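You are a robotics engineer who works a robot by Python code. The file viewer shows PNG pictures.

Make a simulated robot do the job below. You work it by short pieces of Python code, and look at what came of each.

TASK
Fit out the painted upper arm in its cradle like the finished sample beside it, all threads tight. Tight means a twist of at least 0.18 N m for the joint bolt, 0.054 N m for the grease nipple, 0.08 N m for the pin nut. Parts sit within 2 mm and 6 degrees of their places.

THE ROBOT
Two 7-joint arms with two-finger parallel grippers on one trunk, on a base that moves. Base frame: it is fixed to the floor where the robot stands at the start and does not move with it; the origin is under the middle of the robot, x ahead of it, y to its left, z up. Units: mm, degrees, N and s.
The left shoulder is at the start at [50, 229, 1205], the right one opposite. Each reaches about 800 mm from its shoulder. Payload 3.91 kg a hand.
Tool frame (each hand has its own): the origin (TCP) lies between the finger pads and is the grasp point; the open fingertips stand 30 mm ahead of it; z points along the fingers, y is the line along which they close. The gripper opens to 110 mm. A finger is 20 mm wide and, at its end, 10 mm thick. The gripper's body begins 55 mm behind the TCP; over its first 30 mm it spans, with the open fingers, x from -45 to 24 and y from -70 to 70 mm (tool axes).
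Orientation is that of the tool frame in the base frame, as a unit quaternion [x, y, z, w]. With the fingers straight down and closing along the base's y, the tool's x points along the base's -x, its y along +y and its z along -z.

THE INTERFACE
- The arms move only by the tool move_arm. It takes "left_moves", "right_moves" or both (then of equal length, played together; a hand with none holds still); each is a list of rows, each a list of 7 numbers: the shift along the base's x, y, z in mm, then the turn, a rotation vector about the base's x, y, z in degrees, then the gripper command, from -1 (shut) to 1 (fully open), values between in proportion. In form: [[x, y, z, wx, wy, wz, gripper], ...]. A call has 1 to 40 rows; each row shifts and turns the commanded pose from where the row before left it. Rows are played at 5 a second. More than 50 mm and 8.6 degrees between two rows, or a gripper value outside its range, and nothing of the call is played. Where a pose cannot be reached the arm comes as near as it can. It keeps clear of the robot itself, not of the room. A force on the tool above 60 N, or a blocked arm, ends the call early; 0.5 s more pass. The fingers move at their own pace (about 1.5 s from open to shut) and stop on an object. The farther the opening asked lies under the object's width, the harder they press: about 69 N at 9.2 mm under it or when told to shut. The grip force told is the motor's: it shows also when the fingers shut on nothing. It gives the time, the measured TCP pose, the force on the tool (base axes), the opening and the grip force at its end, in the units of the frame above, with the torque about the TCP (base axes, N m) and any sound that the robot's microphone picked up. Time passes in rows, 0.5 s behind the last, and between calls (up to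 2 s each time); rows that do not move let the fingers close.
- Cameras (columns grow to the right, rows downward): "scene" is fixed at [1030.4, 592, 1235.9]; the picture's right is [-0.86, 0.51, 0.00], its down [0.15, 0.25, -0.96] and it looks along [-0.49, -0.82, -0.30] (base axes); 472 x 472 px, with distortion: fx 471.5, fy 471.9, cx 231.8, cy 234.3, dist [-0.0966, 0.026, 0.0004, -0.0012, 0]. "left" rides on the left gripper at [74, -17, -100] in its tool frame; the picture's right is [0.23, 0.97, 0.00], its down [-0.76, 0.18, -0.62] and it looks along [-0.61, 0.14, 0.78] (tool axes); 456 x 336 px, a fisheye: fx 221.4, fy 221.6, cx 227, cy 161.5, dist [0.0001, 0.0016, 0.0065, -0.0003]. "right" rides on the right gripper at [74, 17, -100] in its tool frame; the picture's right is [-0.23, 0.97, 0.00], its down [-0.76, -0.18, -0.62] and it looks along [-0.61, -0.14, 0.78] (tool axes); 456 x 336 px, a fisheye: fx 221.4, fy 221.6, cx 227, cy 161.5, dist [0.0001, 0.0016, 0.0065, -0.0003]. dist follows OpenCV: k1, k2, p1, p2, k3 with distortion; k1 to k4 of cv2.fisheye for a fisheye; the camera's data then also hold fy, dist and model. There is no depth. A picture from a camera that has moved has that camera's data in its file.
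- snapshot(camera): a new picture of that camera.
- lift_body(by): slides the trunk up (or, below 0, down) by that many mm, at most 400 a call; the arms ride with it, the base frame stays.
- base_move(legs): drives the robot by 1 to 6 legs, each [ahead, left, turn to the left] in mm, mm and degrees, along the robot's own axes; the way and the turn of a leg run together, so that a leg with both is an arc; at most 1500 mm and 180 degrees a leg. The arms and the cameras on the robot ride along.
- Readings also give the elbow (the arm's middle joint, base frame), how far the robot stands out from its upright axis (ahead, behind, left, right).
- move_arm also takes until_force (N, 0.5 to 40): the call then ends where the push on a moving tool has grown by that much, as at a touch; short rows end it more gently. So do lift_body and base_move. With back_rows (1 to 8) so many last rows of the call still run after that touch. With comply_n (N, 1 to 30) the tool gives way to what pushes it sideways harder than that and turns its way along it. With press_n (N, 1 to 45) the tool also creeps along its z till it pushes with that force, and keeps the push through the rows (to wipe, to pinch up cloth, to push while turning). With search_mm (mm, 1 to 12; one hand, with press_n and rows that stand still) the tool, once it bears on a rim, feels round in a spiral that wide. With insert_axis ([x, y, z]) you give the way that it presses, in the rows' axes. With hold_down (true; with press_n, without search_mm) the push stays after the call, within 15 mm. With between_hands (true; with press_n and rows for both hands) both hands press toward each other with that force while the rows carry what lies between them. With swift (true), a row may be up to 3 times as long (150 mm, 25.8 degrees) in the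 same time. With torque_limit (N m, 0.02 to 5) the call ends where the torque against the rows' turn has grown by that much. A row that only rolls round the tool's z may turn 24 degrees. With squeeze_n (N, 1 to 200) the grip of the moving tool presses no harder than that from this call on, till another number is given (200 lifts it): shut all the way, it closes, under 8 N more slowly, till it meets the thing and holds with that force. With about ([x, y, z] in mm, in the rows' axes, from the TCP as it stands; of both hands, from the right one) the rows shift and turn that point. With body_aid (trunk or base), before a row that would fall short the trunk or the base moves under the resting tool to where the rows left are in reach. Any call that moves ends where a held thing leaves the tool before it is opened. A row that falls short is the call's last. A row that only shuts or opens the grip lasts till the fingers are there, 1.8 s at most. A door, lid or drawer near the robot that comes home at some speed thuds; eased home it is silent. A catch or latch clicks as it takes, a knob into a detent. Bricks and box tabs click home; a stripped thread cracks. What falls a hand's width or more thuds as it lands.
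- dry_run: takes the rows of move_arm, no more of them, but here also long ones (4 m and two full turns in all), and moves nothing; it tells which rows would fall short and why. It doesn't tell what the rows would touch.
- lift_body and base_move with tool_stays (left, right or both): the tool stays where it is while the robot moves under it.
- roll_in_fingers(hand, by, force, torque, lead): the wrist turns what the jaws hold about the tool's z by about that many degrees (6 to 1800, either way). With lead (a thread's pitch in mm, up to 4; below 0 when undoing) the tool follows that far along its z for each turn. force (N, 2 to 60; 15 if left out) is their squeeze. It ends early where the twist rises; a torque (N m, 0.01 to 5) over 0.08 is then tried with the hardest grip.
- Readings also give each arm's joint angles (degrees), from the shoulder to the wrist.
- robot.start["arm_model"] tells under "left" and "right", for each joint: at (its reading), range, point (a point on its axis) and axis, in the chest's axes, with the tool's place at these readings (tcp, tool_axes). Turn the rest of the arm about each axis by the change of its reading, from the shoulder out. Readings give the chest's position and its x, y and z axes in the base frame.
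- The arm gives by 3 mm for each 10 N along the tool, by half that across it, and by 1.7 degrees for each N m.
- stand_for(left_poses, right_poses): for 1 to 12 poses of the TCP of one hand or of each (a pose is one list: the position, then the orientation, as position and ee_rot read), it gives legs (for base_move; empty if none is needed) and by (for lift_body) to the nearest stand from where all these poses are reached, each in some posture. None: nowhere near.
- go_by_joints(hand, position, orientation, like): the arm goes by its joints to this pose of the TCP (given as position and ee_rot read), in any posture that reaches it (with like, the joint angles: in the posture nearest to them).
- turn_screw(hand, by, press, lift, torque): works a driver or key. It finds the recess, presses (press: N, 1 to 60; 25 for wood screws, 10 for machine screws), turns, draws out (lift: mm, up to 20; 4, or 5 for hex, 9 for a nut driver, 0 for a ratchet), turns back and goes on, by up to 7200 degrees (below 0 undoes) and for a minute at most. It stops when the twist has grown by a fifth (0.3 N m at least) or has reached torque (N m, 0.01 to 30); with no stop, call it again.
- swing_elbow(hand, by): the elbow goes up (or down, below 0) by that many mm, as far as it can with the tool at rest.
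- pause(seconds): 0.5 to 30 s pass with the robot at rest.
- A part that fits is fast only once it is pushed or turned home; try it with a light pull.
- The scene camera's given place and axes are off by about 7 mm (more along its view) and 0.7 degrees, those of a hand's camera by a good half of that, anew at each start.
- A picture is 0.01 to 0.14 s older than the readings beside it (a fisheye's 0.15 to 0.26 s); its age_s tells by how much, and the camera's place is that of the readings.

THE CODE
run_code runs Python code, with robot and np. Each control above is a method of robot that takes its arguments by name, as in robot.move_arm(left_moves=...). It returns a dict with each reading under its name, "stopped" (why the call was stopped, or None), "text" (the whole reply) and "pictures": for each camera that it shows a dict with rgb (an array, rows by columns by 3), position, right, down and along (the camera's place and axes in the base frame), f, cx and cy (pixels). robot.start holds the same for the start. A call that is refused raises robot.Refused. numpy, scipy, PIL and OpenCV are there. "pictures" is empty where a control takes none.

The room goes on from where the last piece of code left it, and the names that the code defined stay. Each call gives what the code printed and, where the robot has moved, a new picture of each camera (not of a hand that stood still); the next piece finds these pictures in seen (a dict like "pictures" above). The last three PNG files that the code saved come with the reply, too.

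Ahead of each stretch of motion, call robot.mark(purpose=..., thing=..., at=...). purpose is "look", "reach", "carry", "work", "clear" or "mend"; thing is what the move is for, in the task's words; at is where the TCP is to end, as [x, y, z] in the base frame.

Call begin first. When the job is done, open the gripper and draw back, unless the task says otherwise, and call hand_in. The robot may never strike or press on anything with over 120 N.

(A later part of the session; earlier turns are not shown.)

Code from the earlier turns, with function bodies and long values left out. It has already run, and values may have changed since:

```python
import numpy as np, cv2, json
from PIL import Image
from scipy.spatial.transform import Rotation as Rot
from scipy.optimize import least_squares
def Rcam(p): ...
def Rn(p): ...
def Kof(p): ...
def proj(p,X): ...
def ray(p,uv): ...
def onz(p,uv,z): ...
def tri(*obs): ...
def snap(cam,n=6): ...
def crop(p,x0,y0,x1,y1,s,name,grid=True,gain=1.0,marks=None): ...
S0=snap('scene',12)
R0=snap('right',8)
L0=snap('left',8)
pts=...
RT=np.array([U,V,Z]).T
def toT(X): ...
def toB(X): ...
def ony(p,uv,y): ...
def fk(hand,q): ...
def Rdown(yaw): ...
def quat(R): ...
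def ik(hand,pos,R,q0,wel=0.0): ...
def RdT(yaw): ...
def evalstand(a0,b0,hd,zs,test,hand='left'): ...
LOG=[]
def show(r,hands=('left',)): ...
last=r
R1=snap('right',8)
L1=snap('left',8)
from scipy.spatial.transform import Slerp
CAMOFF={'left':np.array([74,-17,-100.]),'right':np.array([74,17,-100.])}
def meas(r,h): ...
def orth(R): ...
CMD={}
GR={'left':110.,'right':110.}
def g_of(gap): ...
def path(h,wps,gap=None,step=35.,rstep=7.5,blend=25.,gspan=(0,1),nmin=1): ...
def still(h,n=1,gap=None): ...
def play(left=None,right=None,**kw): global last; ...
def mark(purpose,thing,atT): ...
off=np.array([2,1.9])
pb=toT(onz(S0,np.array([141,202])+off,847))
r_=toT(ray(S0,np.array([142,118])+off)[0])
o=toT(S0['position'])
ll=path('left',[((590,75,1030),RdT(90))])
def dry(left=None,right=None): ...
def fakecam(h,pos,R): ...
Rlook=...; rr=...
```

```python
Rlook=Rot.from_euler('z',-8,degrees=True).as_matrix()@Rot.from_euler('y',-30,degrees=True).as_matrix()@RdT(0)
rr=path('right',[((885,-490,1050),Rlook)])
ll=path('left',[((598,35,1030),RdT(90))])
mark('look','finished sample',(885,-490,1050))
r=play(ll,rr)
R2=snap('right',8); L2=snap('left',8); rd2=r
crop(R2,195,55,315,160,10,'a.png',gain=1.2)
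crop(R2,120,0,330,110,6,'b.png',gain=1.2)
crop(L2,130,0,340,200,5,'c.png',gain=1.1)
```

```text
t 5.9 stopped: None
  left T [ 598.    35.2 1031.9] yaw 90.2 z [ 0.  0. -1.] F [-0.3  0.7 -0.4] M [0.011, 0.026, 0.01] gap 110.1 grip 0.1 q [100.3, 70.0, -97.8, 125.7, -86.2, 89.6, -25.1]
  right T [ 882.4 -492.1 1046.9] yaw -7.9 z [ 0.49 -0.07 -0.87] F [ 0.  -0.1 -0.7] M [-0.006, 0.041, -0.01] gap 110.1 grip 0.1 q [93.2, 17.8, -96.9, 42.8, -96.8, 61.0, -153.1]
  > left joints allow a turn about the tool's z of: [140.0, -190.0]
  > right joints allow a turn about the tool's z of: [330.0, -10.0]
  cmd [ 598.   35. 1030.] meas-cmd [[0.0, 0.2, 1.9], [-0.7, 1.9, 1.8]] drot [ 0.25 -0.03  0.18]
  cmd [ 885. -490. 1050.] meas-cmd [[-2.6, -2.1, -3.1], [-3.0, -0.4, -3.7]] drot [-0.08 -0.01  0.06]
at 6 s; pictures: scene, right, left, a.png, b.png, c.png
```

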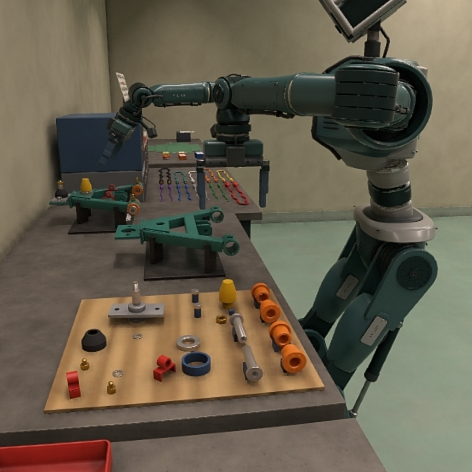

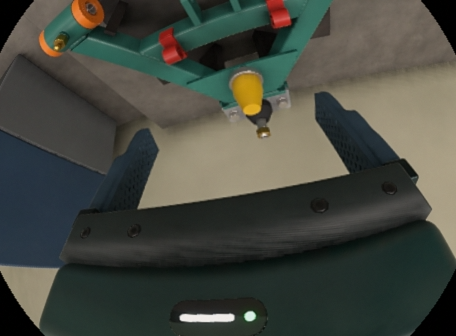

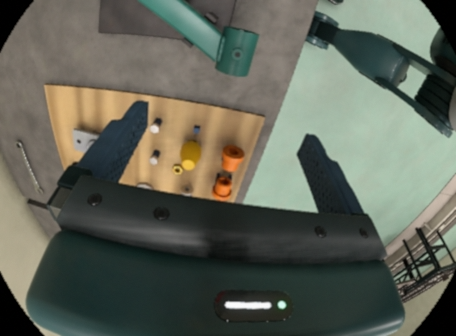

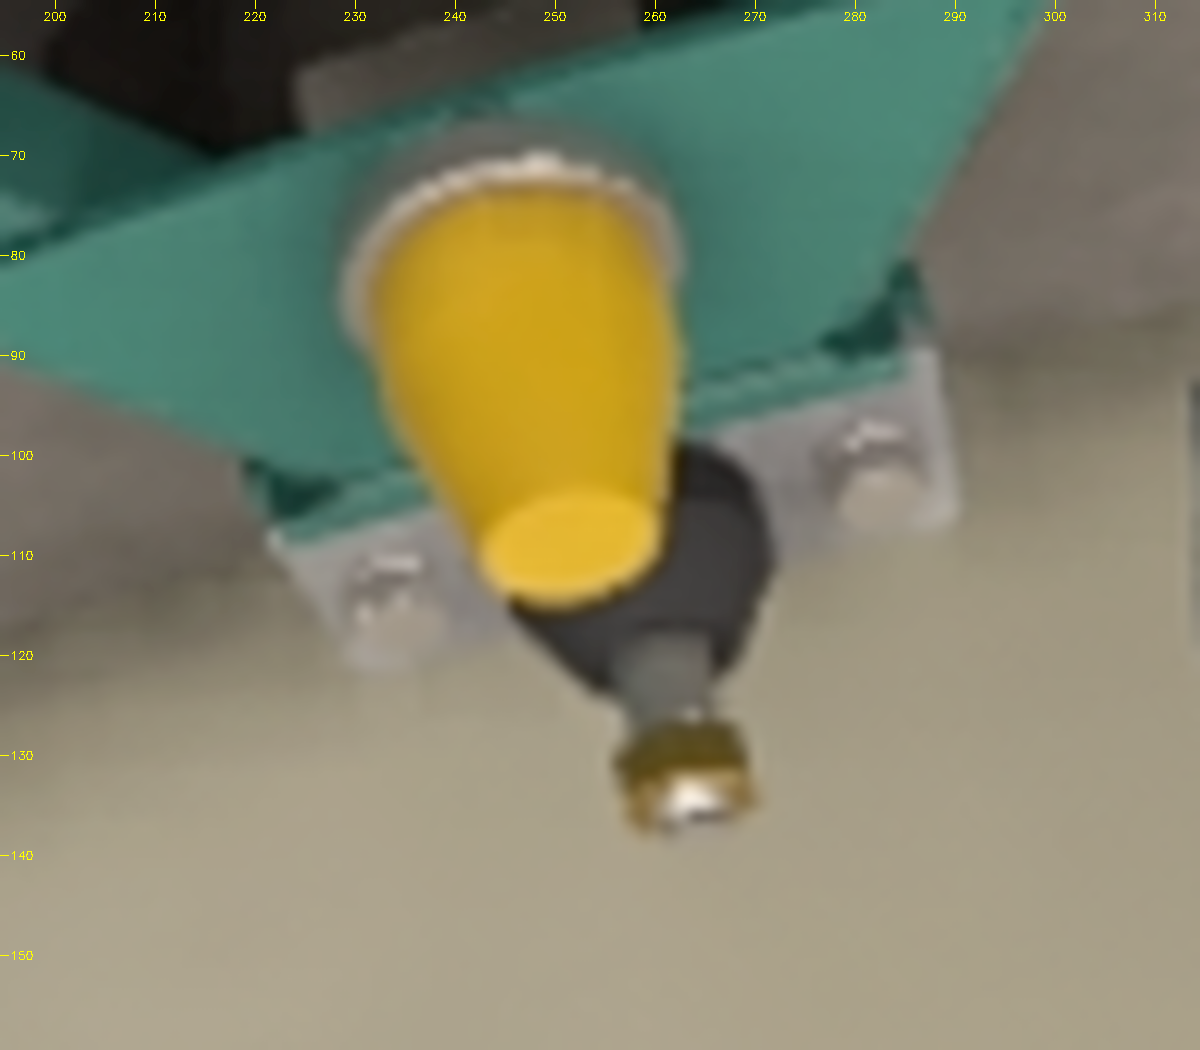

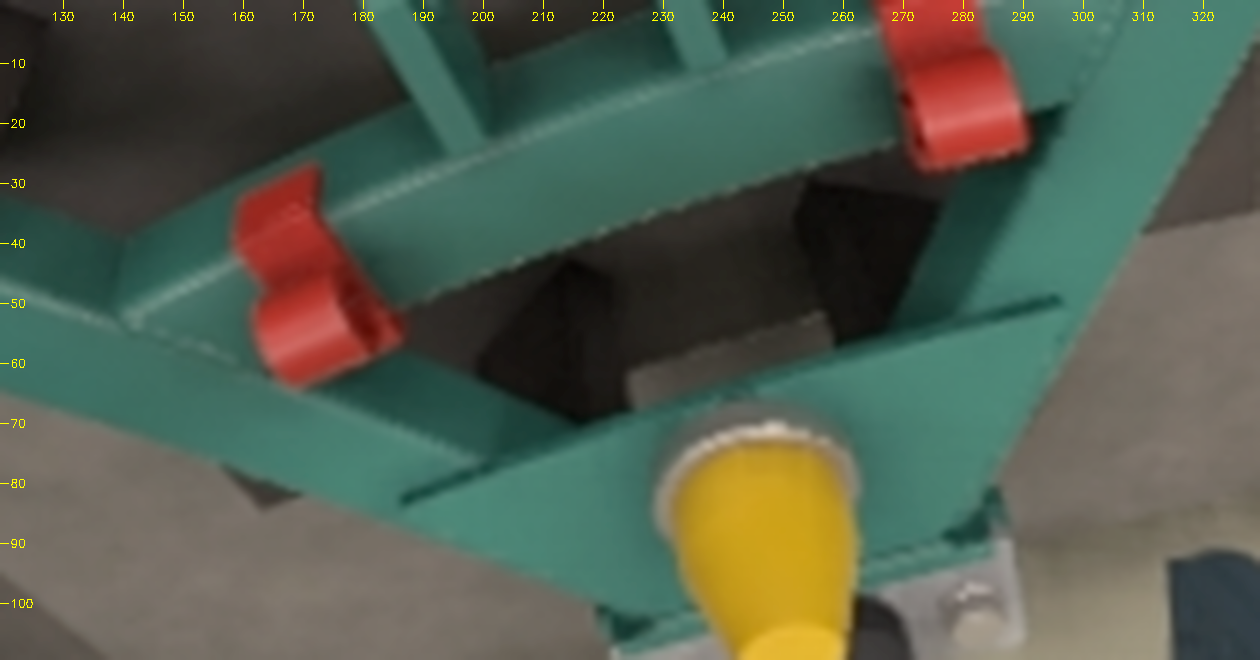

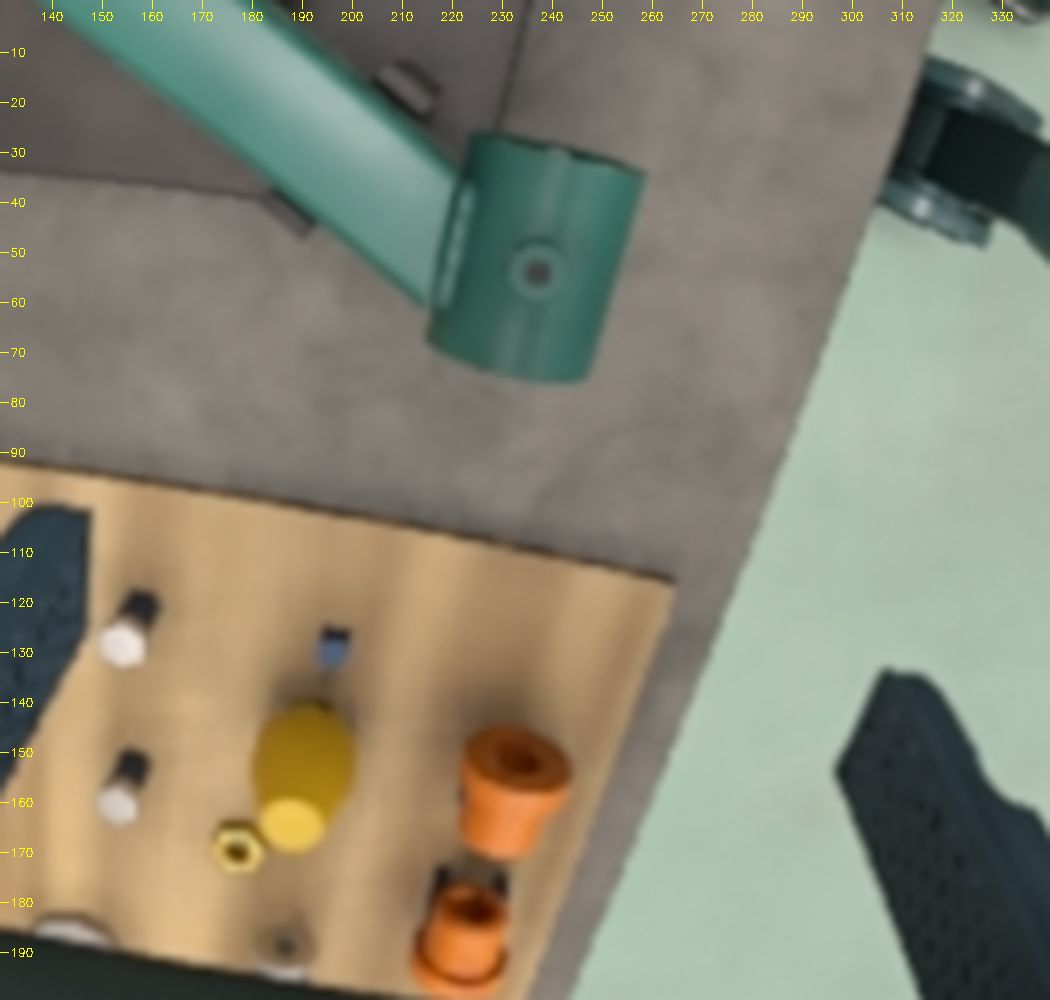

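```python
def nomax(h):
    s=-1 if h=='left' else 1
    return orth(np.array([[-0.2277*s,0.9737,0],[-0.7612,-0.178*s,-0.6235],[-0.6072,-0.142*s,0.7818]]))
def toolcam(h,he=np.zeros(6)):
    p=dict(L0 if h=='left' else R0); A=nomax(h)@Rot.from_rotvec(np.radians(he[3:])).as_matrix().T
    p['position']=CAMOFF[h]+he[:3]; p['right'],p['down'],p['along']=A; return p
tc=toolcam('left')
fp=[[x,y,z] for y in(-55,55,-65,65) for x in(10,-10) for z in(30,)]
print(np.c_[fp,proj(tc,fp)])
crop(L2,105,90,165,150,18,'a.png',gain=1.8,marks=proj(tc,fp))
crop(L2,285,120,345,180,18,'b.png',gain=1.8,marks=proj(tc,fp))
crop(L2,40,80,400,270,3,'c.png',gain=1.8,marks=proj(tc,fp))
```

```text
[[ 10.   -55.    30.   148.17 101.67]
 [-10.   -55.    30.   146.98 127.42]
 [ 10.    55.    30.   304.78 134.13]
 [-10.    55.    30.   294.15 155.83]
 [ 10.   -65.    30.   134.17  99.54]
 [-10.   -65.    30.   133.87 125.18]
 [ 10.    65.    30.   316.39 137.18]
 [-10.    65.    30.   305.38 158.24]]
at 6 s; pictures: a.png, b.png, c.png
```

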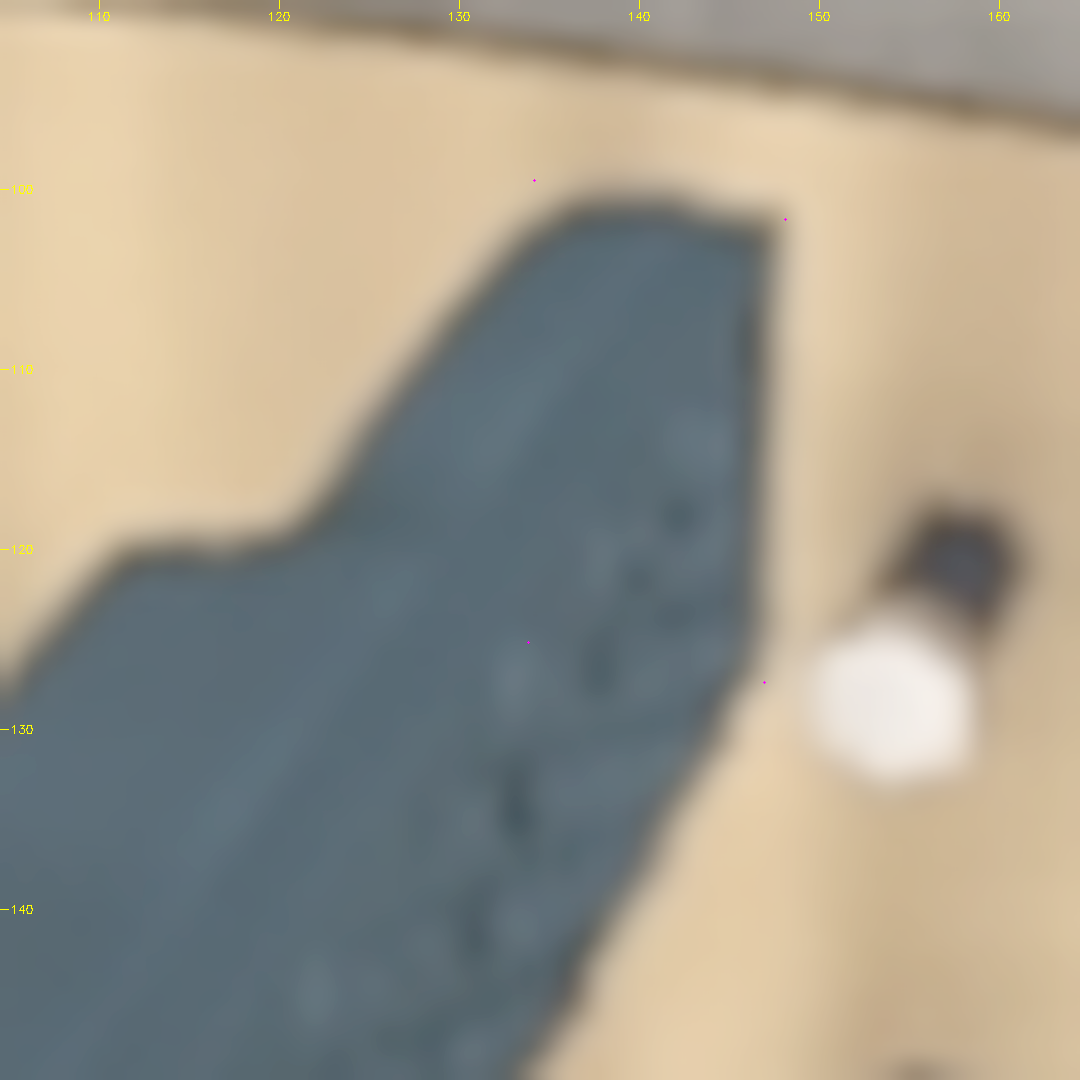

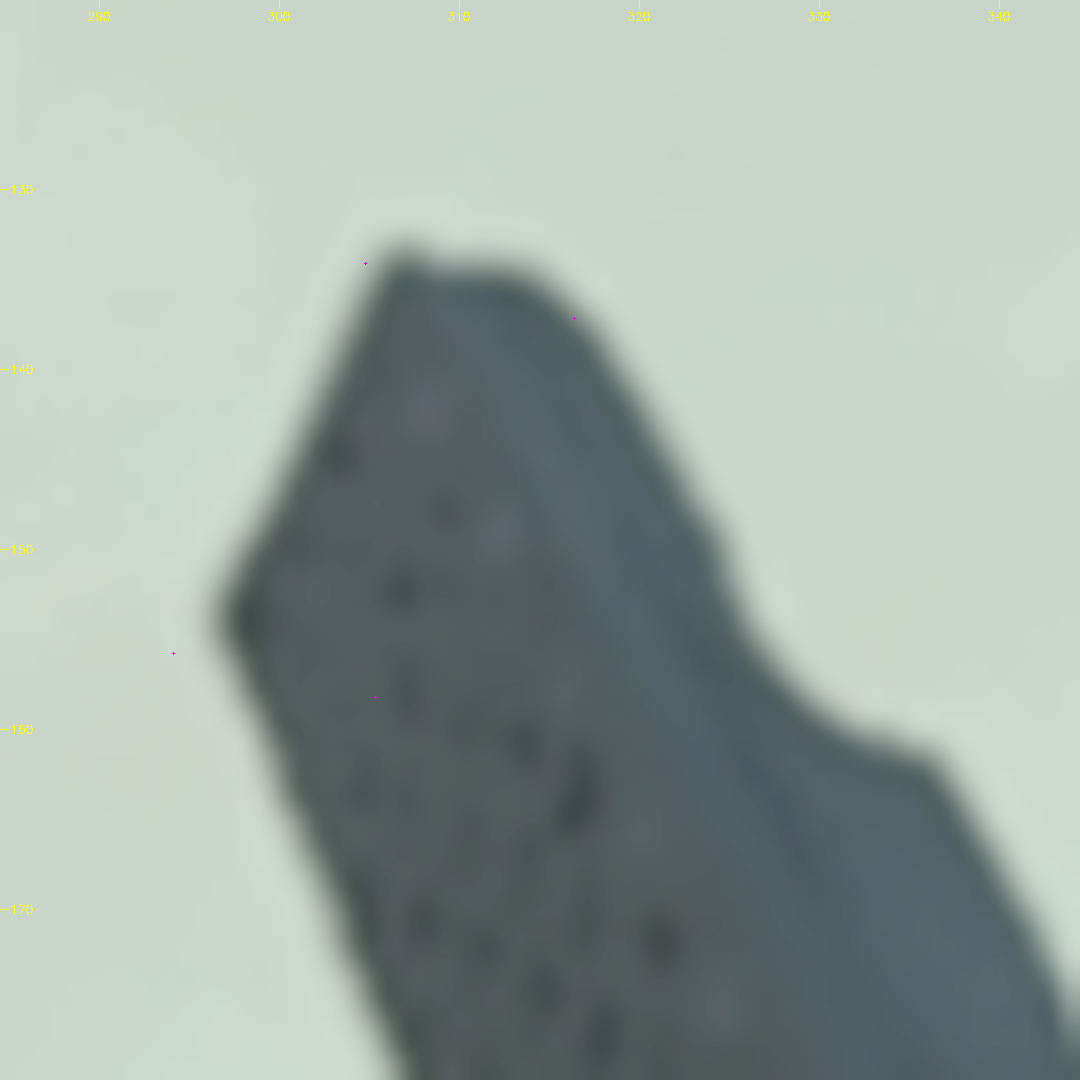

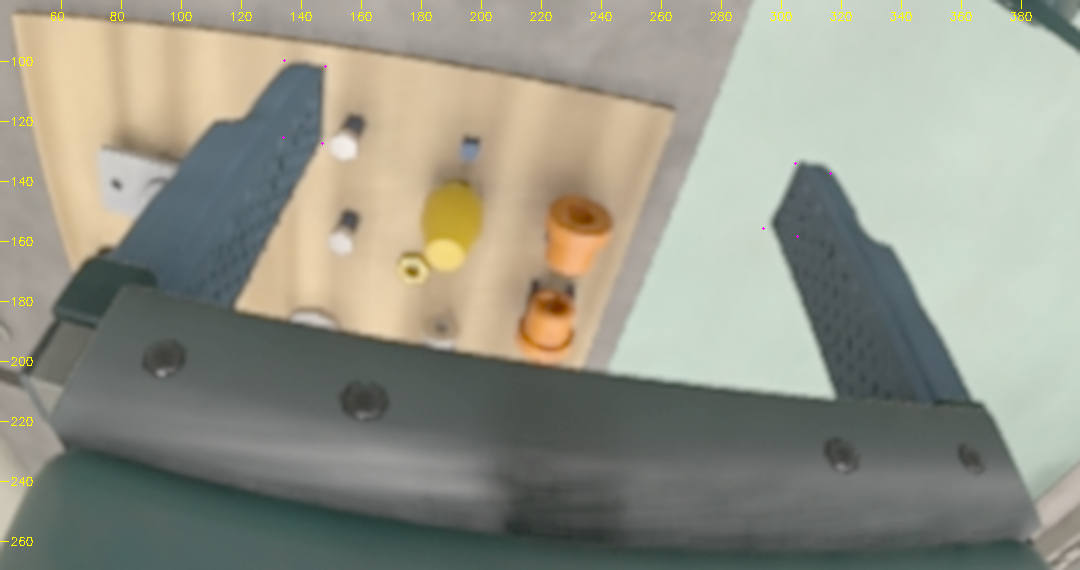

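```python
VIEWS={};OBS={}
def toolpose(pic,h,r):
    A=nomax(h); Rc=Rn(pic).T@A   # tool axes in base
    m,Ra,Rb=meas({k:v for k,v in r.items() if k!='pictures'},h)
    R=orth(RT.T@Rc+Ra+Rb)
    pc=toT(pic['position'])-R@CAMOFF[h]
    return np.vstack([m,pc]).mean(0),R
def addview(name,pic,h=None,r=None):
    v=dict(pic=pic,h=h,d=np.zeros(6))
    if h: v['p'],v['R']=toolpose(pic,h,r)
    VIEWS[name]=v
HE={'left':np.zeros(6),'right':np.zeros(6),'scene':np.zeros(6)}
AX={h:nomax(h) for h in('left','right')}
def vpose(name,d=None):
    v=VIEWS[name]; d=v['d'] if d is None else d
    return v['p']+d[:3],Rot.from_rotvec(np.radians(d[3:])).as_matrix()@v['R']
def cam(name,he=None,d=None):
    """calibrated camera in the TABLE frame"""
    v=VIEWS[name];he=HE if he is None else he;p=dict(v['pic'])
    if v['h'] is None:
        e=he['scene'];p['position']=toT(p['position'])+e[:3]
        A=toT(Rn(p))@Rot.from_rotvec(np.radians(e[3:])).as_matrix().T
    else:
        e=he[v['h']];P_,R=vpose(name,d)
        p['position']=P_+R@(CAMOFF[v['h']]+e[:3])
        A=AX[v['h']]@Rot.from_rotvec(np.radians(e[3:])).as_matrix().T@R.T
    p['right'],p['down'],p['along']=A
    return p
addview('S0',S0);addview('R0',R0,'right',robot.start);addview('L0',L0,'left',robot.start)
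addview('R1',R1,'right',LOG[0]);addview('L1',L1,'left',LOG[0]);addview('R2',R2,'right',rd2);addview('L2',L2,'left',rd2)
nm={id(S0):'S0',id(R0):'R0',id(L0):'L0'}
for k,v in pts.items(): OBS[k]={nm[id(p)]:uv for p,uv in v}
def ob(view,**kw):
    for k,uv in kw.items(): OBS.setdefault(k.replace('_',' '),{})[view]=uv
ob('L1',nipR=(166.8,6.7),nipL=(335,23.8),bumphole=(245.5,98.3),jointhole=(241,132.3),boltR=(222.2,131.8),boltL=(259.3,133.3),cradle_fl=(303.3,105.8),board_fl=(408.4,157.8),ring=(407.9,95.5),nut=(396.9,66.4),washer1=(386.2,119.9),washer2=(407.2,131.6),bump_top=(394.9,58.2),bolt1=(368.9,76.4),bolt2=(389.1,81.9),jhole=(377.5,108.6),jhole2=(365.4,133.5))
ob('L2',nipL=(237.1,53.9),board_nr=(264.7,115.7),bolt1=(154.1,128.5),bolt2=(153.3,160.7),nut=(177.1,169.9),bump_top=(187.9,164.7),board_fr=(44.2,83.5),jhole2=(78.5,140.8))
ob('S0',board_fl=(43.5,409.3),board_fr=(81.2,298.5),washer2=(117.7,373),jhole2=(116.3,308.6))
ob('R2',S_bump=(251.5,109.2)); del OBS['bluering']
FING={'left':[((10,-55,30),(147.8,101.3)),((-10,-55,30),(146.7,126.2)),((10,55,30),(306.1,132.3)),((-10,55,30),(295.8,153.8))]}
LM={}
def ba(verbose=True,sp=0.6,sr=0.1):
    names=[k for k in OBS if len(OBS[k])>=2]; hv=[n for n in VIEWS if VIEWS[n]['h'] and any(n in OBS[k] for k in names)]
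    for k in names:
        if k not in LM: LM[k]=tri(*[(cam(n),np.array(uv)) for n,uv in OBS[k].items()])[0]
    x0=np.r_[HE['scene'],HE['left'],HE['right'],np.concatenate([VIEWS[n]['d'] for n in hv]),np.concatenate([LM[k] for k in names])]
    byv={n:[(i,OBS[k][n]) for i,k in enumerate(names) if n in OBS[k]] for n in VIEWS}
    byv={n:(np.array([i for i,_ in v]),np.array([u for _,u in v],float)) for n,v in byv.items() if v}
    def un(x):
        he={'scene':x[:6],'left':x[6:12],'right':x[12:18]}
        return he,dict(zip(hv,x[18:18+6*len(hv)].reshape(-1,6))),x[18+6*len(hv):].reshape(-1,3)
    def f(x,out=False):
        he,ds,L=un(x);res=[];o={}
        for n,(ii,uv) in byv.items():
            e=proj(cam(n,he,ds.get(n)),L[ii])-uv;res.append(e.ravel()/0.35);o[n]=e
        for h in FING:
            e=proj(toolcam(h,he[h]),[a for a,_ in FING[h]])-np.array([b for _,b in FING[h]]);res.append(e.ravel()/0.5);o['F'+h]=e
        if out: return o
        res+=[he['scene']/[5,5,5,.5,.5,.5],he['left']/[2.5,2.5,2.5,.3,.3,.3],he['right']/[2.5,2.5,2.5,.3,.3,.3]]
        res+=[d/[sp,sp,sp,sr,sr,sr] for d in ds.values()]
        return np.concatenate(res)
    s=least_squares(f,x0,loss='soft_l1',f_scale=2.0,max_nfev=25)
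    he,ds,L=un(s.x);HE.update({k:v.copy() for k,v in he.items()})
    for n in hv: VIEWS[n]['d']=ds[n].copy()
    for k,X in zip(names,L): LM[k]=X.copy()
    if verbose:
        C=np.linalg.inv(s.jac.T@s.jac);sd=np.sqrt(np.diag(C))
        for i,k in enumerate(('scene','left','right')): print(k,HE[k],'+-',sd[6*i:6*i+6])
        o=f(s.x,True)
        for n,e in o.items():
            big=[(names[byv[n][0][j]] if n in byv else j,e[j].round(1).tolist()) for j in range(len(e)) if np.hypot(*e[j])>0.9]
            print(n,'rms %.2f'%np.sqrt((e**2).mean()),VIEWS[n]['d'] if n in hv else '',big)
        if verbose>1:
            for i,k in enumerate(names): print(k,LM[k].round(1),sd[18+6*len(hv)+3*i:][:3].round(1))
ba(2)
```

```text
scene [-1.06 -0.71 -7.42  0.32  0.01  0.16] +- [2.63 2.53 2.68 0.15 0.19 0.13]
left [-1.36 -0.08  0.39 -0.2   0.04  0.37] +- [0.48 0.39 0.47 0.1  0.14 0.11]
right [-7.18 -1.21  3.92  0.   -0.04 -0.12] +- [1.43 1.29 1.61 0.15 0.18 0.14]
S0 rms 0.15  []
R0 rms 0.25 [ 0.45  0.08 -0.09  0.01 -0.01  0.01] []
L0 rms 0.27 [-0.21  0.17  0.29 -0.03 -0.06  0.03] []
L1 rms 0.15 [-0.17 -0.08  0.22  0.06  0.   -0.01] []
R2 rms 0.05 [-0.11  0.04 -0.17  0.    0.01  0.  ] []
L2 rms 0.18 [ 0.08 -0.19 -0.15 -0.06 -0.   -0.02] []
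Fleft rms 0.40  []
board nr [528.5  92.8 843.1] [0.7 0.8 1.2]
board nl [527.6 421.8 844. ] [1.2 1.3 1.5]
ring [703.3 286.4 851.2] [1.  1.1 1.3]
nut [642.9 218.1 850.4] [0.8 1.  1.2]
washer1 [783.6 249.9 844.9] [1.  1.2 1.3]
bump top [624.7 164.3 895.7] [0.7 0.9 1.1]
bolt1 [681.6 133.3 867.6] [0.8 0.9 1.2]
bolt2 [681.5 192.9 867.7] [0.8 1.  1.2]
jhole [751.3 190.8 863.3] [1.  1.2 1.3]
nipL [597.4  -0.7 927.1] [0.6 0.6 1.2]
nipR [ 598.5 -252.   925.7] [0.8 0.9 1.7]
bumphole [ 743.1 -126.3  925.2] [0.9 0.8 1.4]
jointhole [ 816.6 -126.1  911.5] [1.1 0.9 1.5]
boltL [816.6 -91.2 912.1] [1.1 0.9 1.4]
boltR [ 817.2 -160.9  911.7] [1.2 0.9 1.5]
cradle nl [607.7   6.8 842.1] [0.9 1.  1.5]
cradle fl [780.3   8.4 844.2] [1.  1.  1.4]
S nipR [ 818.5 -611.6  944.4] [2.2 3.3 2.5]
S nipL [ 817.4 -359.8  944.8] [1.6 1.8 1.9]
S bump [ 963.2 -484.5  969.8] [2.  1.2 2. ]
S clipR [ 892.9 -534.3  933.3] [2.1 2.7 2.4]
S clipL [ 892.8 -434.6  933.2] [1.9 2.2 2.1]
board fl [893.9 420.9 843.5] [1.4 1.9 1.6]
washer2 [806.2 351.8 844.4] [1.2 1.7 1.5]
jhole2 [820.6 183.8 863.4] [1.  1.2 1.3]
board fr [895.3  93.3 844.3] [1.2 1.2 1.4]
at 6 s; pictures: none, as the robot has not moved
```

```python
from scipy.ndimage import map_coordinates, gaussian_filter
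def frame(ax):
    ax=np.array(ax,float);ax/=np.linalg.norm(ax)
    t=np.array([0,0,1.]) if abs(ax[2])<.9 else np.array([1.,0,0])
    e1=np.cross(t,ax);e1/=np.linalg.norm(e1);return ax,e1,np.cross(ax,e1)
def inside(X,sol,tol=0.15):
    o,ax,prof=sol[:3];d=X-o;s=d@ax;r=np.linalg.norm(d-s[...,None]*ax,axis=-1)
    pr=np.array(prof);m=np.zeros(s.shape,bool)
    for (s0,r0),(s1,r1) in zip(pr[:-1],pr[1:]):
        if s1-s0<1e-6: continue
        m|=(s>=s0)&(s<=s1)&(r<r0+(r1-r0)*(s-s0)/(s1-s0)-tol)
    return m&(s>pr[0,0]+tol)&(s<pr[-1,0]-tol)
def curves(sol,cpos,n=48):
    """sol=(origin,axis,profile[(s,r)],extra circles[(s,r)]) -> points, tangents"""
    o,ax,prof=sol[:3];ax,e1,e2=frame(ax);Ps=[];Ts=[]
    th=np.linspace(0,2*np.pi,n,endpoint=False);rad=np.outer(np.cos(th),e1)+np.outer(np.sin(th),e2);tan=np.cross(ax,rad)
    for s,r in list(prof)+(list(sol[3]) if len(sol)>3 else []):
        Ps.append(o+s*ax+r*rad);Ts.append(tan)
    d=cpos-o;cs=d@ax;cr=np.hypot(d@e1,d@e2);ph=np.arctan2(d@e2,d@e1)
    for (s0,r0),(s1,r1) in zip(prof[:-1],prof[1:]):
        if abs(s1-s0)<1e-6: continue
        k=(r1-r0)/(s1-s0);c=np.clip((r0+k*(cs-s0))/cr,-1,1)
        for sg in(1,-1):
            a=ph+sg*np.arccos(c);u=np.cos(a)*e1+np.sin(a)*e2;f=np.linspace(.1,.9,12)[:,None]
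            Ps.append(o+(s0+(s1-s0)*f)*ax+(r0+(r1-r0)*f)*u);t=ax+k*u;Ts.append(np.tile(t/np.linalg.norm(t),(12,1)))
    return np.vstack(Ps),np.vstack(Ts)
def boxin(X,bx):
    c,R,hs=bx;return np.all(np.abs((X-c)@R)<hs,axis=-1)
def handboxes(name,pad=0.8):
    v=VIEWS[name]
    if not v['h']: return []
    P_,R=vpose(name);g=v.get('gap',110)/2;B=[]
    for s in(1,-1):
        B.append((P_+R@[0,s*(g+5),-10],R,np.array([10,5,40])+pad));B.append((P_+R@[0,s*(g+8),-24],R,np.array([10,8,32])+pad))
    B.append((P_+R@[-10,0,-70],R,np.array([35,72,16])+pad));return B
def visible(X,cpos,sols,boxes):
    d=cpos-X;L=np.linalg.norm(d,axis=1)[:,None];d=d/L
    ts=np.r_[np.arange(.4,8,.4),np.arange(8,70,1.)];Q=X[:,None]+d[:,None]*ts[None,:,None];vis=np.ones(len(X),bool)
    for s in sols: vis&=~inside(Q,(s[0],frame(s[1])[0],s[2])).any(1)
    if boxes:
        Q=X[:,None]+d[:,None]*np.r_[np.arange(0,40,1.),np.arange(40,420,2.5)][None,:,None]
        for b in boxes: vis&=~boxin(Q,b).any(1)
    return vis
def edges(img,uv,nr,w):
    t=np.arange(-w,w+.01,.25);q=uv[:,None]+nr[:,None]*t[None,:,None]
    pr=np.stack([map_coordinates(img[...,c],[q[...,1],q[...,0]],order=3,prefilter=False,mode='nearest') for c in range(3)],-1)
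    g=np.linalg.norm(np.gradient(pr,axis=1),axis=-1)*4
    i=np.argmax(g,1);ok=(i>0)&(i<len(t)-1);i=np.clip(i,1,len(t)-2);k=np.arange(len(uv))
    a,b,c=g[k,i-1],g[k,i],g[k,i+1];d=t[i]+.25*np.clip((a-c)/(2*(a-2*b+c)-1e-9),-1,1)
    return d,b*ok
def fit(model,x0,views,sig,ws=(3,2,1.5,1.25),gmin=8,occ=lambda n:([],[]),sel=None,quiet=False):
    """model(x)->list of solids; sig: prior sd of each parameter"""
    x0=np.array(x0,float);x=x0.copy();sig=np.array(sig,float);cams={n:cam(n) for n in views}
    def allc(x,c):
        cs=[curves(s,c['position']) if not isinstance(s,dict) else (s['P'],s['T']) for s in model(x)];return np.vstack([a for a,_ in cs]),np.vstack([b for _,b in cs])
    for w in ws:
        D={}
        for n,c in cams.items():
            X,T=allc(x,c);so,bo=occ(n);vis=visible(X,c['position'],[s for s in model(x) if not isinstance(s,dict)]+so,handboxes(n)+bo)
            if sel is not None: vis&=sel(n,X)
            uv=proj(c,X);t=proj(c,X+.1*T)-uv;t/=np.linalg.norm(t,axis=1)[:,None]+1e-12;nr=np.c_[-t[:,1],t[:,0]]
            H,W=c['rgb'].shape[:2];vis&=(uv[:,0]>2)&(uv[:,1]>2)&(uv[:,0]<W-3)&(uv[:,1]<H-3)
            d,g=edges(c['rgb'].astype(float),uv,nr,w);vis&=g>gmin
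            D[n]=(vis,uv[vis]+nr[vis]*d[vis,None],nr[vis],np.sqrt(np.clip(g[vis]/25,0,1)))
        def f(x):
            res=[]
            for n,c in cams.items():
                vis,tg,nr,wt=D[n];res.append(((proj(c,allc(x,c)[0][vis])-tg)*nr).sum(1)*wt/.4)
            return np.r_[np.concatenate(res),(x-x0)/sig]
        s=least_squares(f,x,loss='cauchy',f_scale=1.0,max_nfev=15,x_scale=sig);x=s.x
    fit.D=D
    if not quiet: print('fit',x.round(2),'n',{n:int(D[n][0].sum()) for n in D},'med px %.2f'%(np.median(np.abs(s.fun))*.4))
    return x
def overlay(name,sols,fn=None,pad=12,size=620,gain=1.2,occ=([],[]),box=None,extra=None):
    c=cam(name);cs=[curves(s,c['position'],72) if not isinstance(s,dict) else (s['P'],s['T']) for s in sols];X=np.vstack([a for a,_ in cs])
    vis=visible(X,c['position'],[s for s in sols if not isinstance(s,dict)]+occ[0],handboxes(name,0)+occ[1]);uv=proj(c,X)
    H,W=c['rgb'].shape[:2]
    if box is None:
        m=(uv.min(0)+uv.max(0))/2;hw=int((uv.max(0)-uv.min(0)).max()/2+pad);x0,y0=int(m[0]-hw),int(m[1]-hw);n=2*hw
    else: x0,y0,n=box
    s=size/n;M=np.array([[s,0,(-x0+.5)*s-.5],[0,s,(-y0+.5)*s-.5]])
    im=cv2.warpAffine(c['rgb'],M,(size,size),flags=cv2.INTER_CUBIC);im=np.ascontiguousarray(np.clip(255*(im/255.)**(1/gain),0,255).astype(np.uint8))
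    for u,v in uv[vis]: cv2.circle(im,(int(round((u-x0+.5)*s-.5)),int(round((v-y0+.5)*s-.5))),1,(255,0,255),-1)
    if extra is not None:
        for u,v in proj(c,extra): cv2.circle(im,(int(round((u-x0+.5)*s-.5)),int(round((v-y0+.5)*s-.5))),2,(0,255,255),-1)
    cv2.putText(im,'%s x0=%d y0=%d s=%.2f'%(name,x0,y0,s),(5,15),0,.5,(255,255,0),1)
    if fn: Image.fromarray(im).save(fn)
    return im
def sheet(ims,fn,cols=2):
    while len(ims)%cols: ims=ims+[np.zeros_like(ims[0])]
    Image.fromarray(np.vstack([np.hstack(ims[i:i+cols]) for i in range(0,len(ims),cols)])).save(fn)
EB=np.array([0,1.,0]);EZ=np.array([0,0,1.]);EA=np.array([1.,0,0])
def eye(x): return [(x[:3],np.array([x[6],1,0]),[(-x[4]/2,x[3]),(x[4]/2,x[3])],[(-x[4]/2,x[5]),(x[4]/2,x[5])])]
xL=fit(eye,[597.4,-.7,908,17,44,13,0],['S0','L0','L1','L2','R0'],[3,3,3,3,3,3,.02],gmin=6)
sheet([overlay(n,eye(xL)) for n in ['S0','L0','L1','L2']],'a.png')
print(tri((cam('L1'),np.array([388.9,24.4])),(cam('L2'),np.array([233.1,151.9]))),tri((cam('L1'),np.array([409.8,33.8])),(cam('L2'),np.array([224.7,181.5]))))
def ona(c,uv,a):
    r=ray(c,uv)[0];o=c['position'];return o+r*(a-o[0])/r[0]
for uv in [(262.5,295.5),(270.4,312.3),(283.4,338),(294.8,361.3),(242.8,338.3),(254.2,373)]: print(onz(cam('S0'),uv,865))
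```

```text
fit [597.74  -1.03 908.22  16.92  43.84  16.78  -0.  ] n {'S0': 119, 'L0': 160, 'L1': 153, 'L2': 149, 'R0': 165} med px 0.17
(array([562.2, 150.9, 865.9]), [[-0.2, 0.1], [0.2, 0.3]]) (array([563. , 206.3, 873.7]), [[-0.4, -0.1], [-0.0, 0.6]])
[560.68 169.39 865.  ]
[561.2  237.03 865.  ]
[560.48 323.6  865.  ]
[560.46 388.39 865.  ]
[621.56 315.32 865.  ]
[621.62 407.62 865.  ]
at 6 s; pictures: a.png
```

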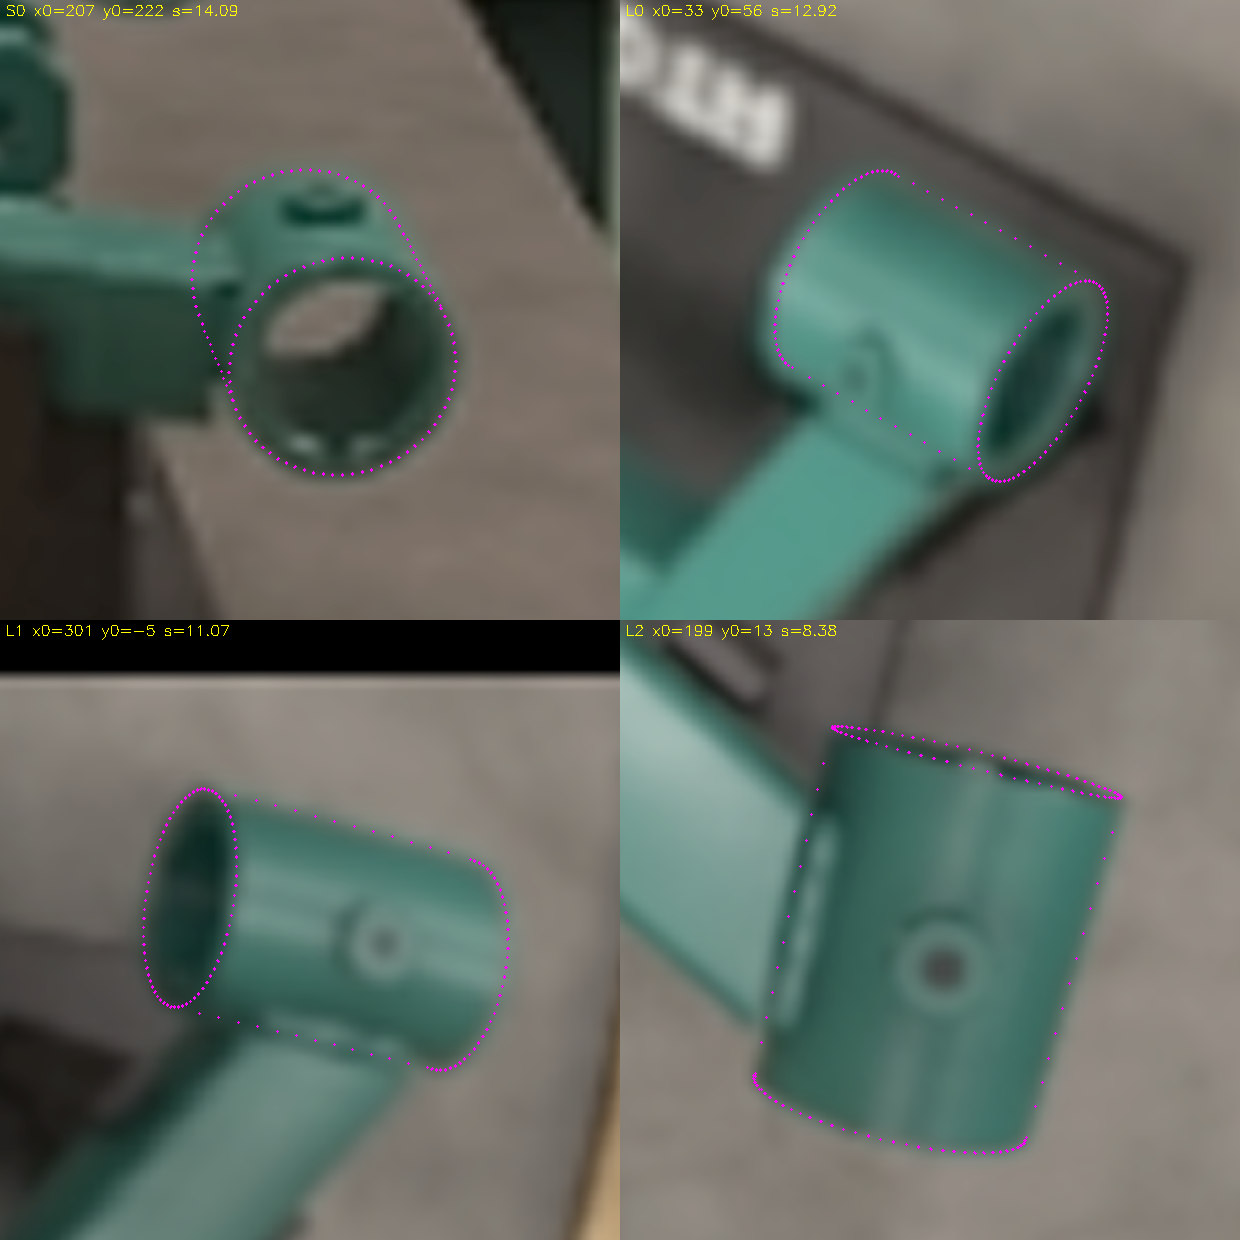

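```python
def bush(o,sg,d,ax=None):
    Rf,tf,Rb,L=d[:4]
    return (np.array(o,float),sg*EB if ax is None else ax,[(0,Rf),(tf,Rf),(tf,Rb),(L-2,Rb),(L,Rb-d[4])],[(0,7.5),(L,7.5)])
def m4(x): return [bush((x[0]+x[11+i],x[2+i],x[1]),s,x[6:11]) for i,s in enumerate((1,-1,1,-1))]
xb=fit(m4,[561,865.5,151,236,297,388,16.5,6,13,27,1,0,0,0,0],['S0','L0','L1','L2','R0'],[3,3,4,4,4,4,2,2,2,3,.7,.5,.5,.5,.5],gmin=10)
B=m4(xb)
def slv(o,sg,d,ax=None):
    Rf,tf,Rb,L=d[:4]
    return (np.array(o,float),sg*EB if ax is None else ax,[(0,Rf),(tf,Rf),(tf,Rb),(L,Rb)],[])
def m2(x): return [slv((x[0],x[2+i],x[1]),s,x[4:8]) for i,s in enumerate((1,-1))]
xs=fit(m2,[622,865,254,408,11.5,3,6.5,61],['S0','L0','L1','R0'],[3,3,4,4,2,1,2,4],gmin=10)
SL=m2(xs)
sheet([overlay('S0',B+SL),overlay('L0',B+SL),overlay('L1',B+SL),overlay('L2',B[:2])],'a.png')
```

```text
fit [562.51 866.17 149.25 241.47 299.01 391.45  16.38   9.06  12.36  29.92   1.34   0.16   0.07  -0.09  -0.1 ] n {'S0': 748, 'L0': 736, 'L1': 668, 'L2': 346, 'R0': 442} med px 0.27
fit [621.87 864.18 253.37 408.35  11.21  -0.14   4.25  61.67] n {'S0': 276, 'L0': 299, 'L1': 261, 'R0': 133} med px 0.28
at 6 s; pictures: a.png
```

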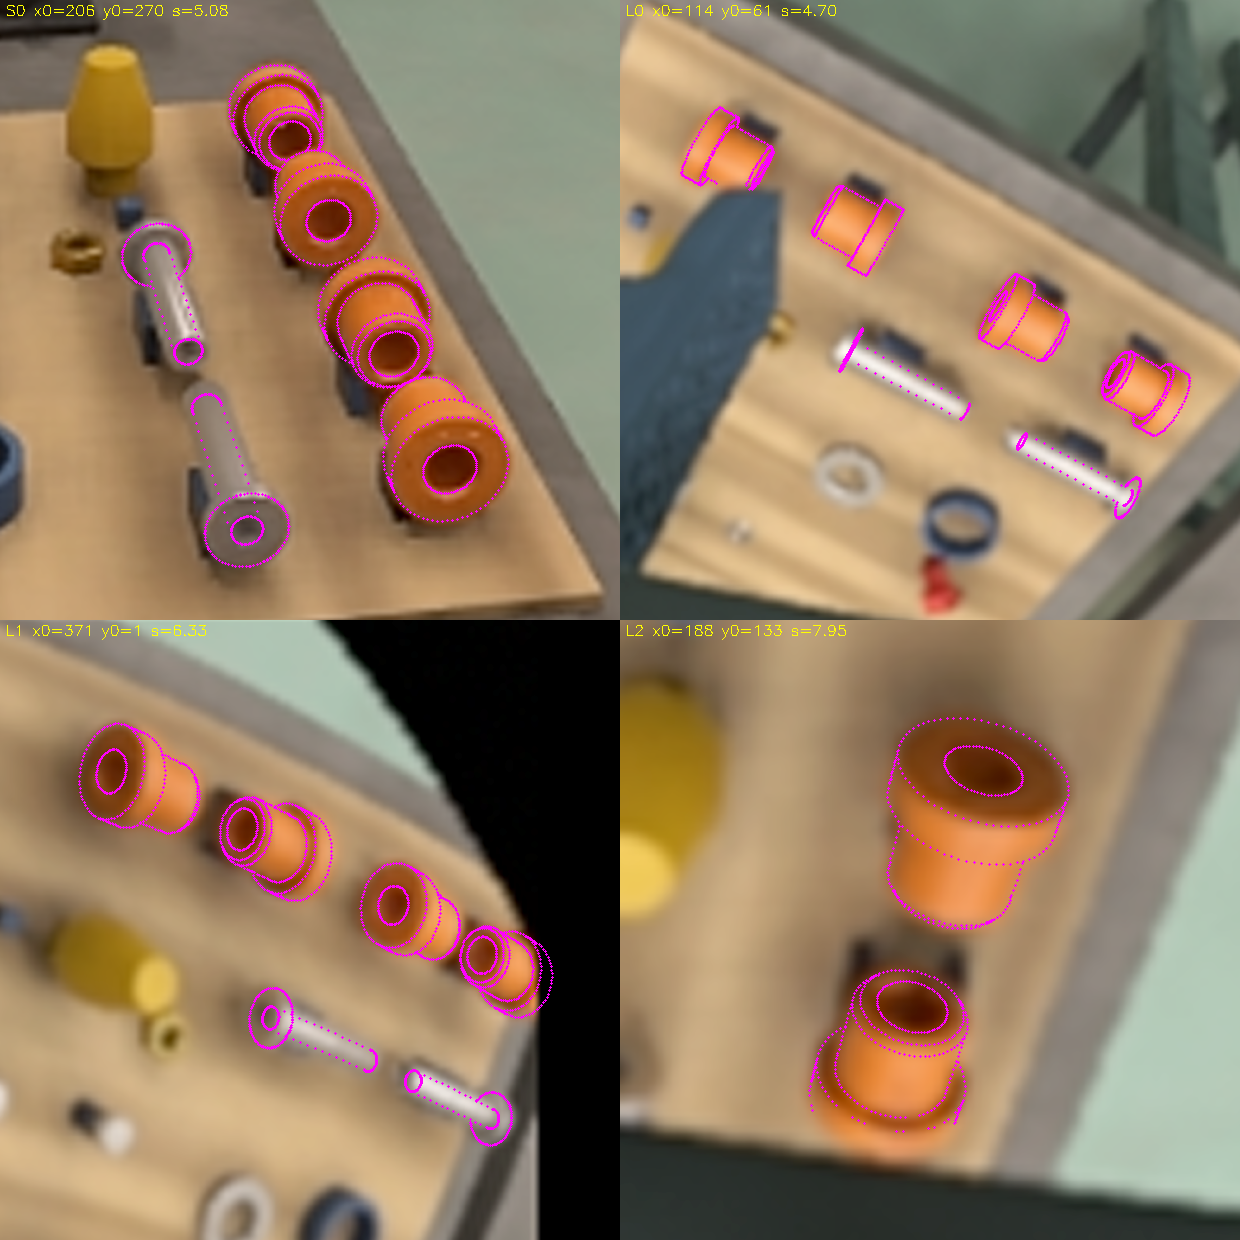

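```python
def look(name,h='left',n=6,anchor=True):
    p=snap(h,n);addview(name,p,h,last);VIEWS[name]['gap']=last[h+'_finger_gap']
    v=VIEWS[name];print(name,'pose',v['p'].round(2),'vs cmd',(v['p']-CMD[h][0]).round(2),np.degrees(Rot.from_matrix(v['R']@CMD[h][1].T).as_rotvec()).round(2))
    if anchor: CMD[h][0]=v['p'].copy()
    return p
CMD['left'][0]=vpose('L2')[0];CMD['right'][0]=vpose('R2')[0]
for uv in [(204.3,15.5),(211,11.3),(217.3,17),(214,23.5)]: print('lip',onz(cam('L2'),uv,908))
for uv in [(178,0),(200,18),(221.5,35.3)]: print('leg',onz(cam('L2'),uv,920))
tg=(562.6,244.0,889.5)
mark('reach','bushing',tg)
rows=path('left',[((562.6,244,950),RdT(90)),(tg,None)],gap=48,gspan=(0,.7))
r=play(rows)
L3=look('L3')
B=m4(xb)
sheet([overlay('L3',[B[1]],pad=25),overlay('L3',B[:3],box=(100,0,230))],'a.png')
```

```text
lip [634.86 -28.86 908.  ]
lip [629.54 -34.16 908.  ]
lip [622.56 -29.75 908.  ]
lip [624.23 -22.74 908.  ]
leg [659.95 -40.19 920.  ]
leg [637.13 -26.28 920.  ]
leg [614.74 -13.87 920.  ]
t 8.4 stopped: None
  left T [565.3 243.8 887.8] yaw 89.9 z [ 0.  0. -1.] F [ 0.8 -0.   0.3] M [0.015, -0.037, -0.01] gap 47.1 grip 0.3 q [88.7, 98.2, -113.7, 113.1, -100.1, 67.2, -63.8]
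  > left joints allow a turn about the tool's z of: [100.0, -230.0]
  cmd [562.6 244.  889.5] meas-cmd [[2.7, -0.2, -1.7], [1.1, -2.2, -1.3]] drot [ 0.    0.   -0.13]
L3 pose [564.28 243.27 888.09] vs cmd [ 1.68 -0.73 -1.41] [-0.01  0.09 -0.12]
at 8 s; pictures: scene, left, a.png
```

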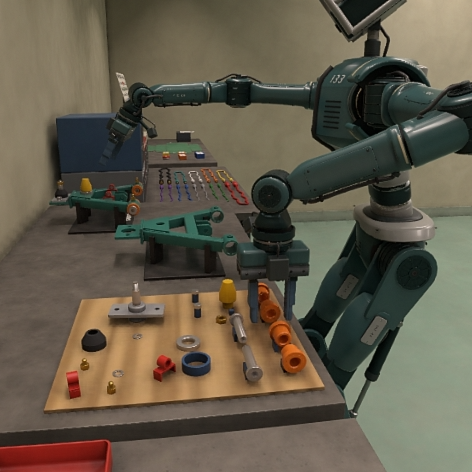

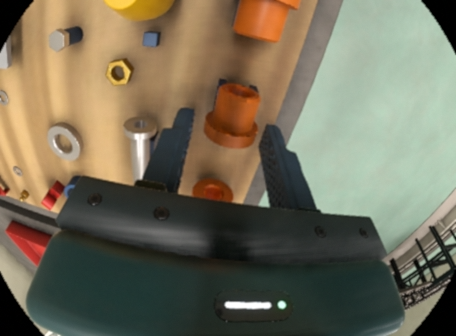

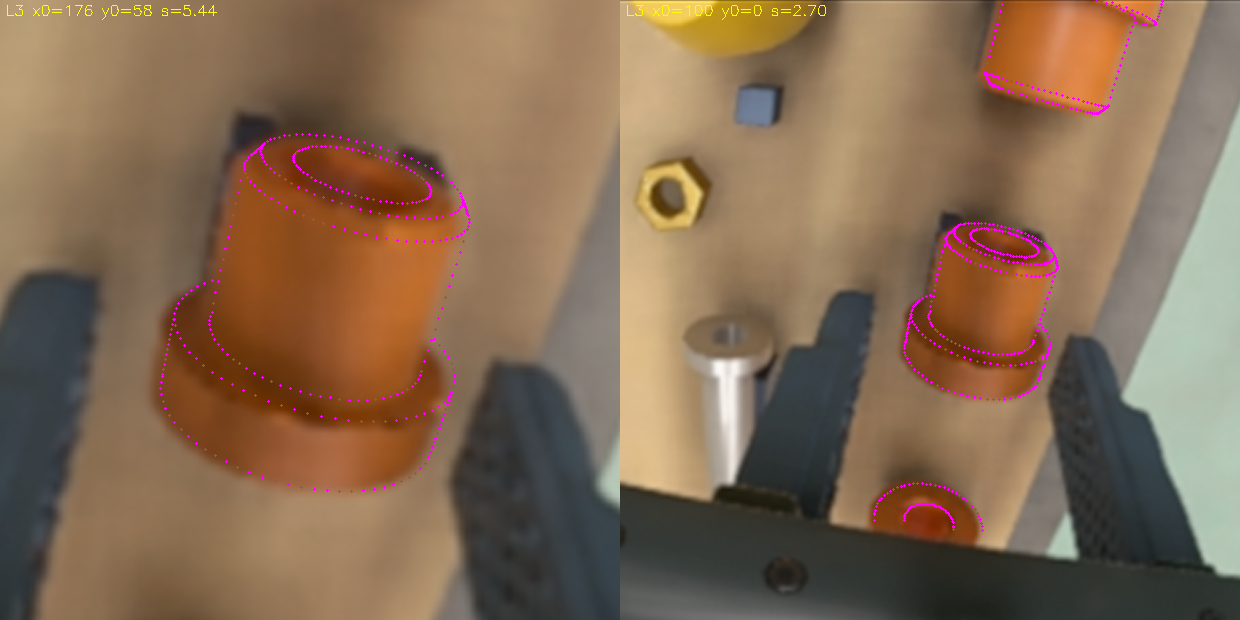

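```python
crop(L3,0,0,170,210,6,'a.png',gain=1.1)
tc=toolcam('left',HE['left']);g=47.1/2
fp=[[x,y,30] for y in(-g,g) for x in(10,-10)]
print(proj(tc,fp))
crop(L3,165,75,295,165,9,'b.png',gain=1.4,marks=proj(tc,fp))
for k in ['nut','bolt2','ring','washer1','washer2']: print(k,proj(cam('L3'),LM[k]))
```

```text
[[194.87 108.27]
 [190.68 134.08]
 [264.82 122.43]
 [256.16 146.32]]
nut [[120.13  71.69]]
bolt2 [[57.64 38.85]]
ring [[ 64.01 142.07]]
washer1 [[ 3.44 96.5 ]]
washer2 [[ 18.19 170.39]]
at 8 s; pictures: a.png, b.png
```

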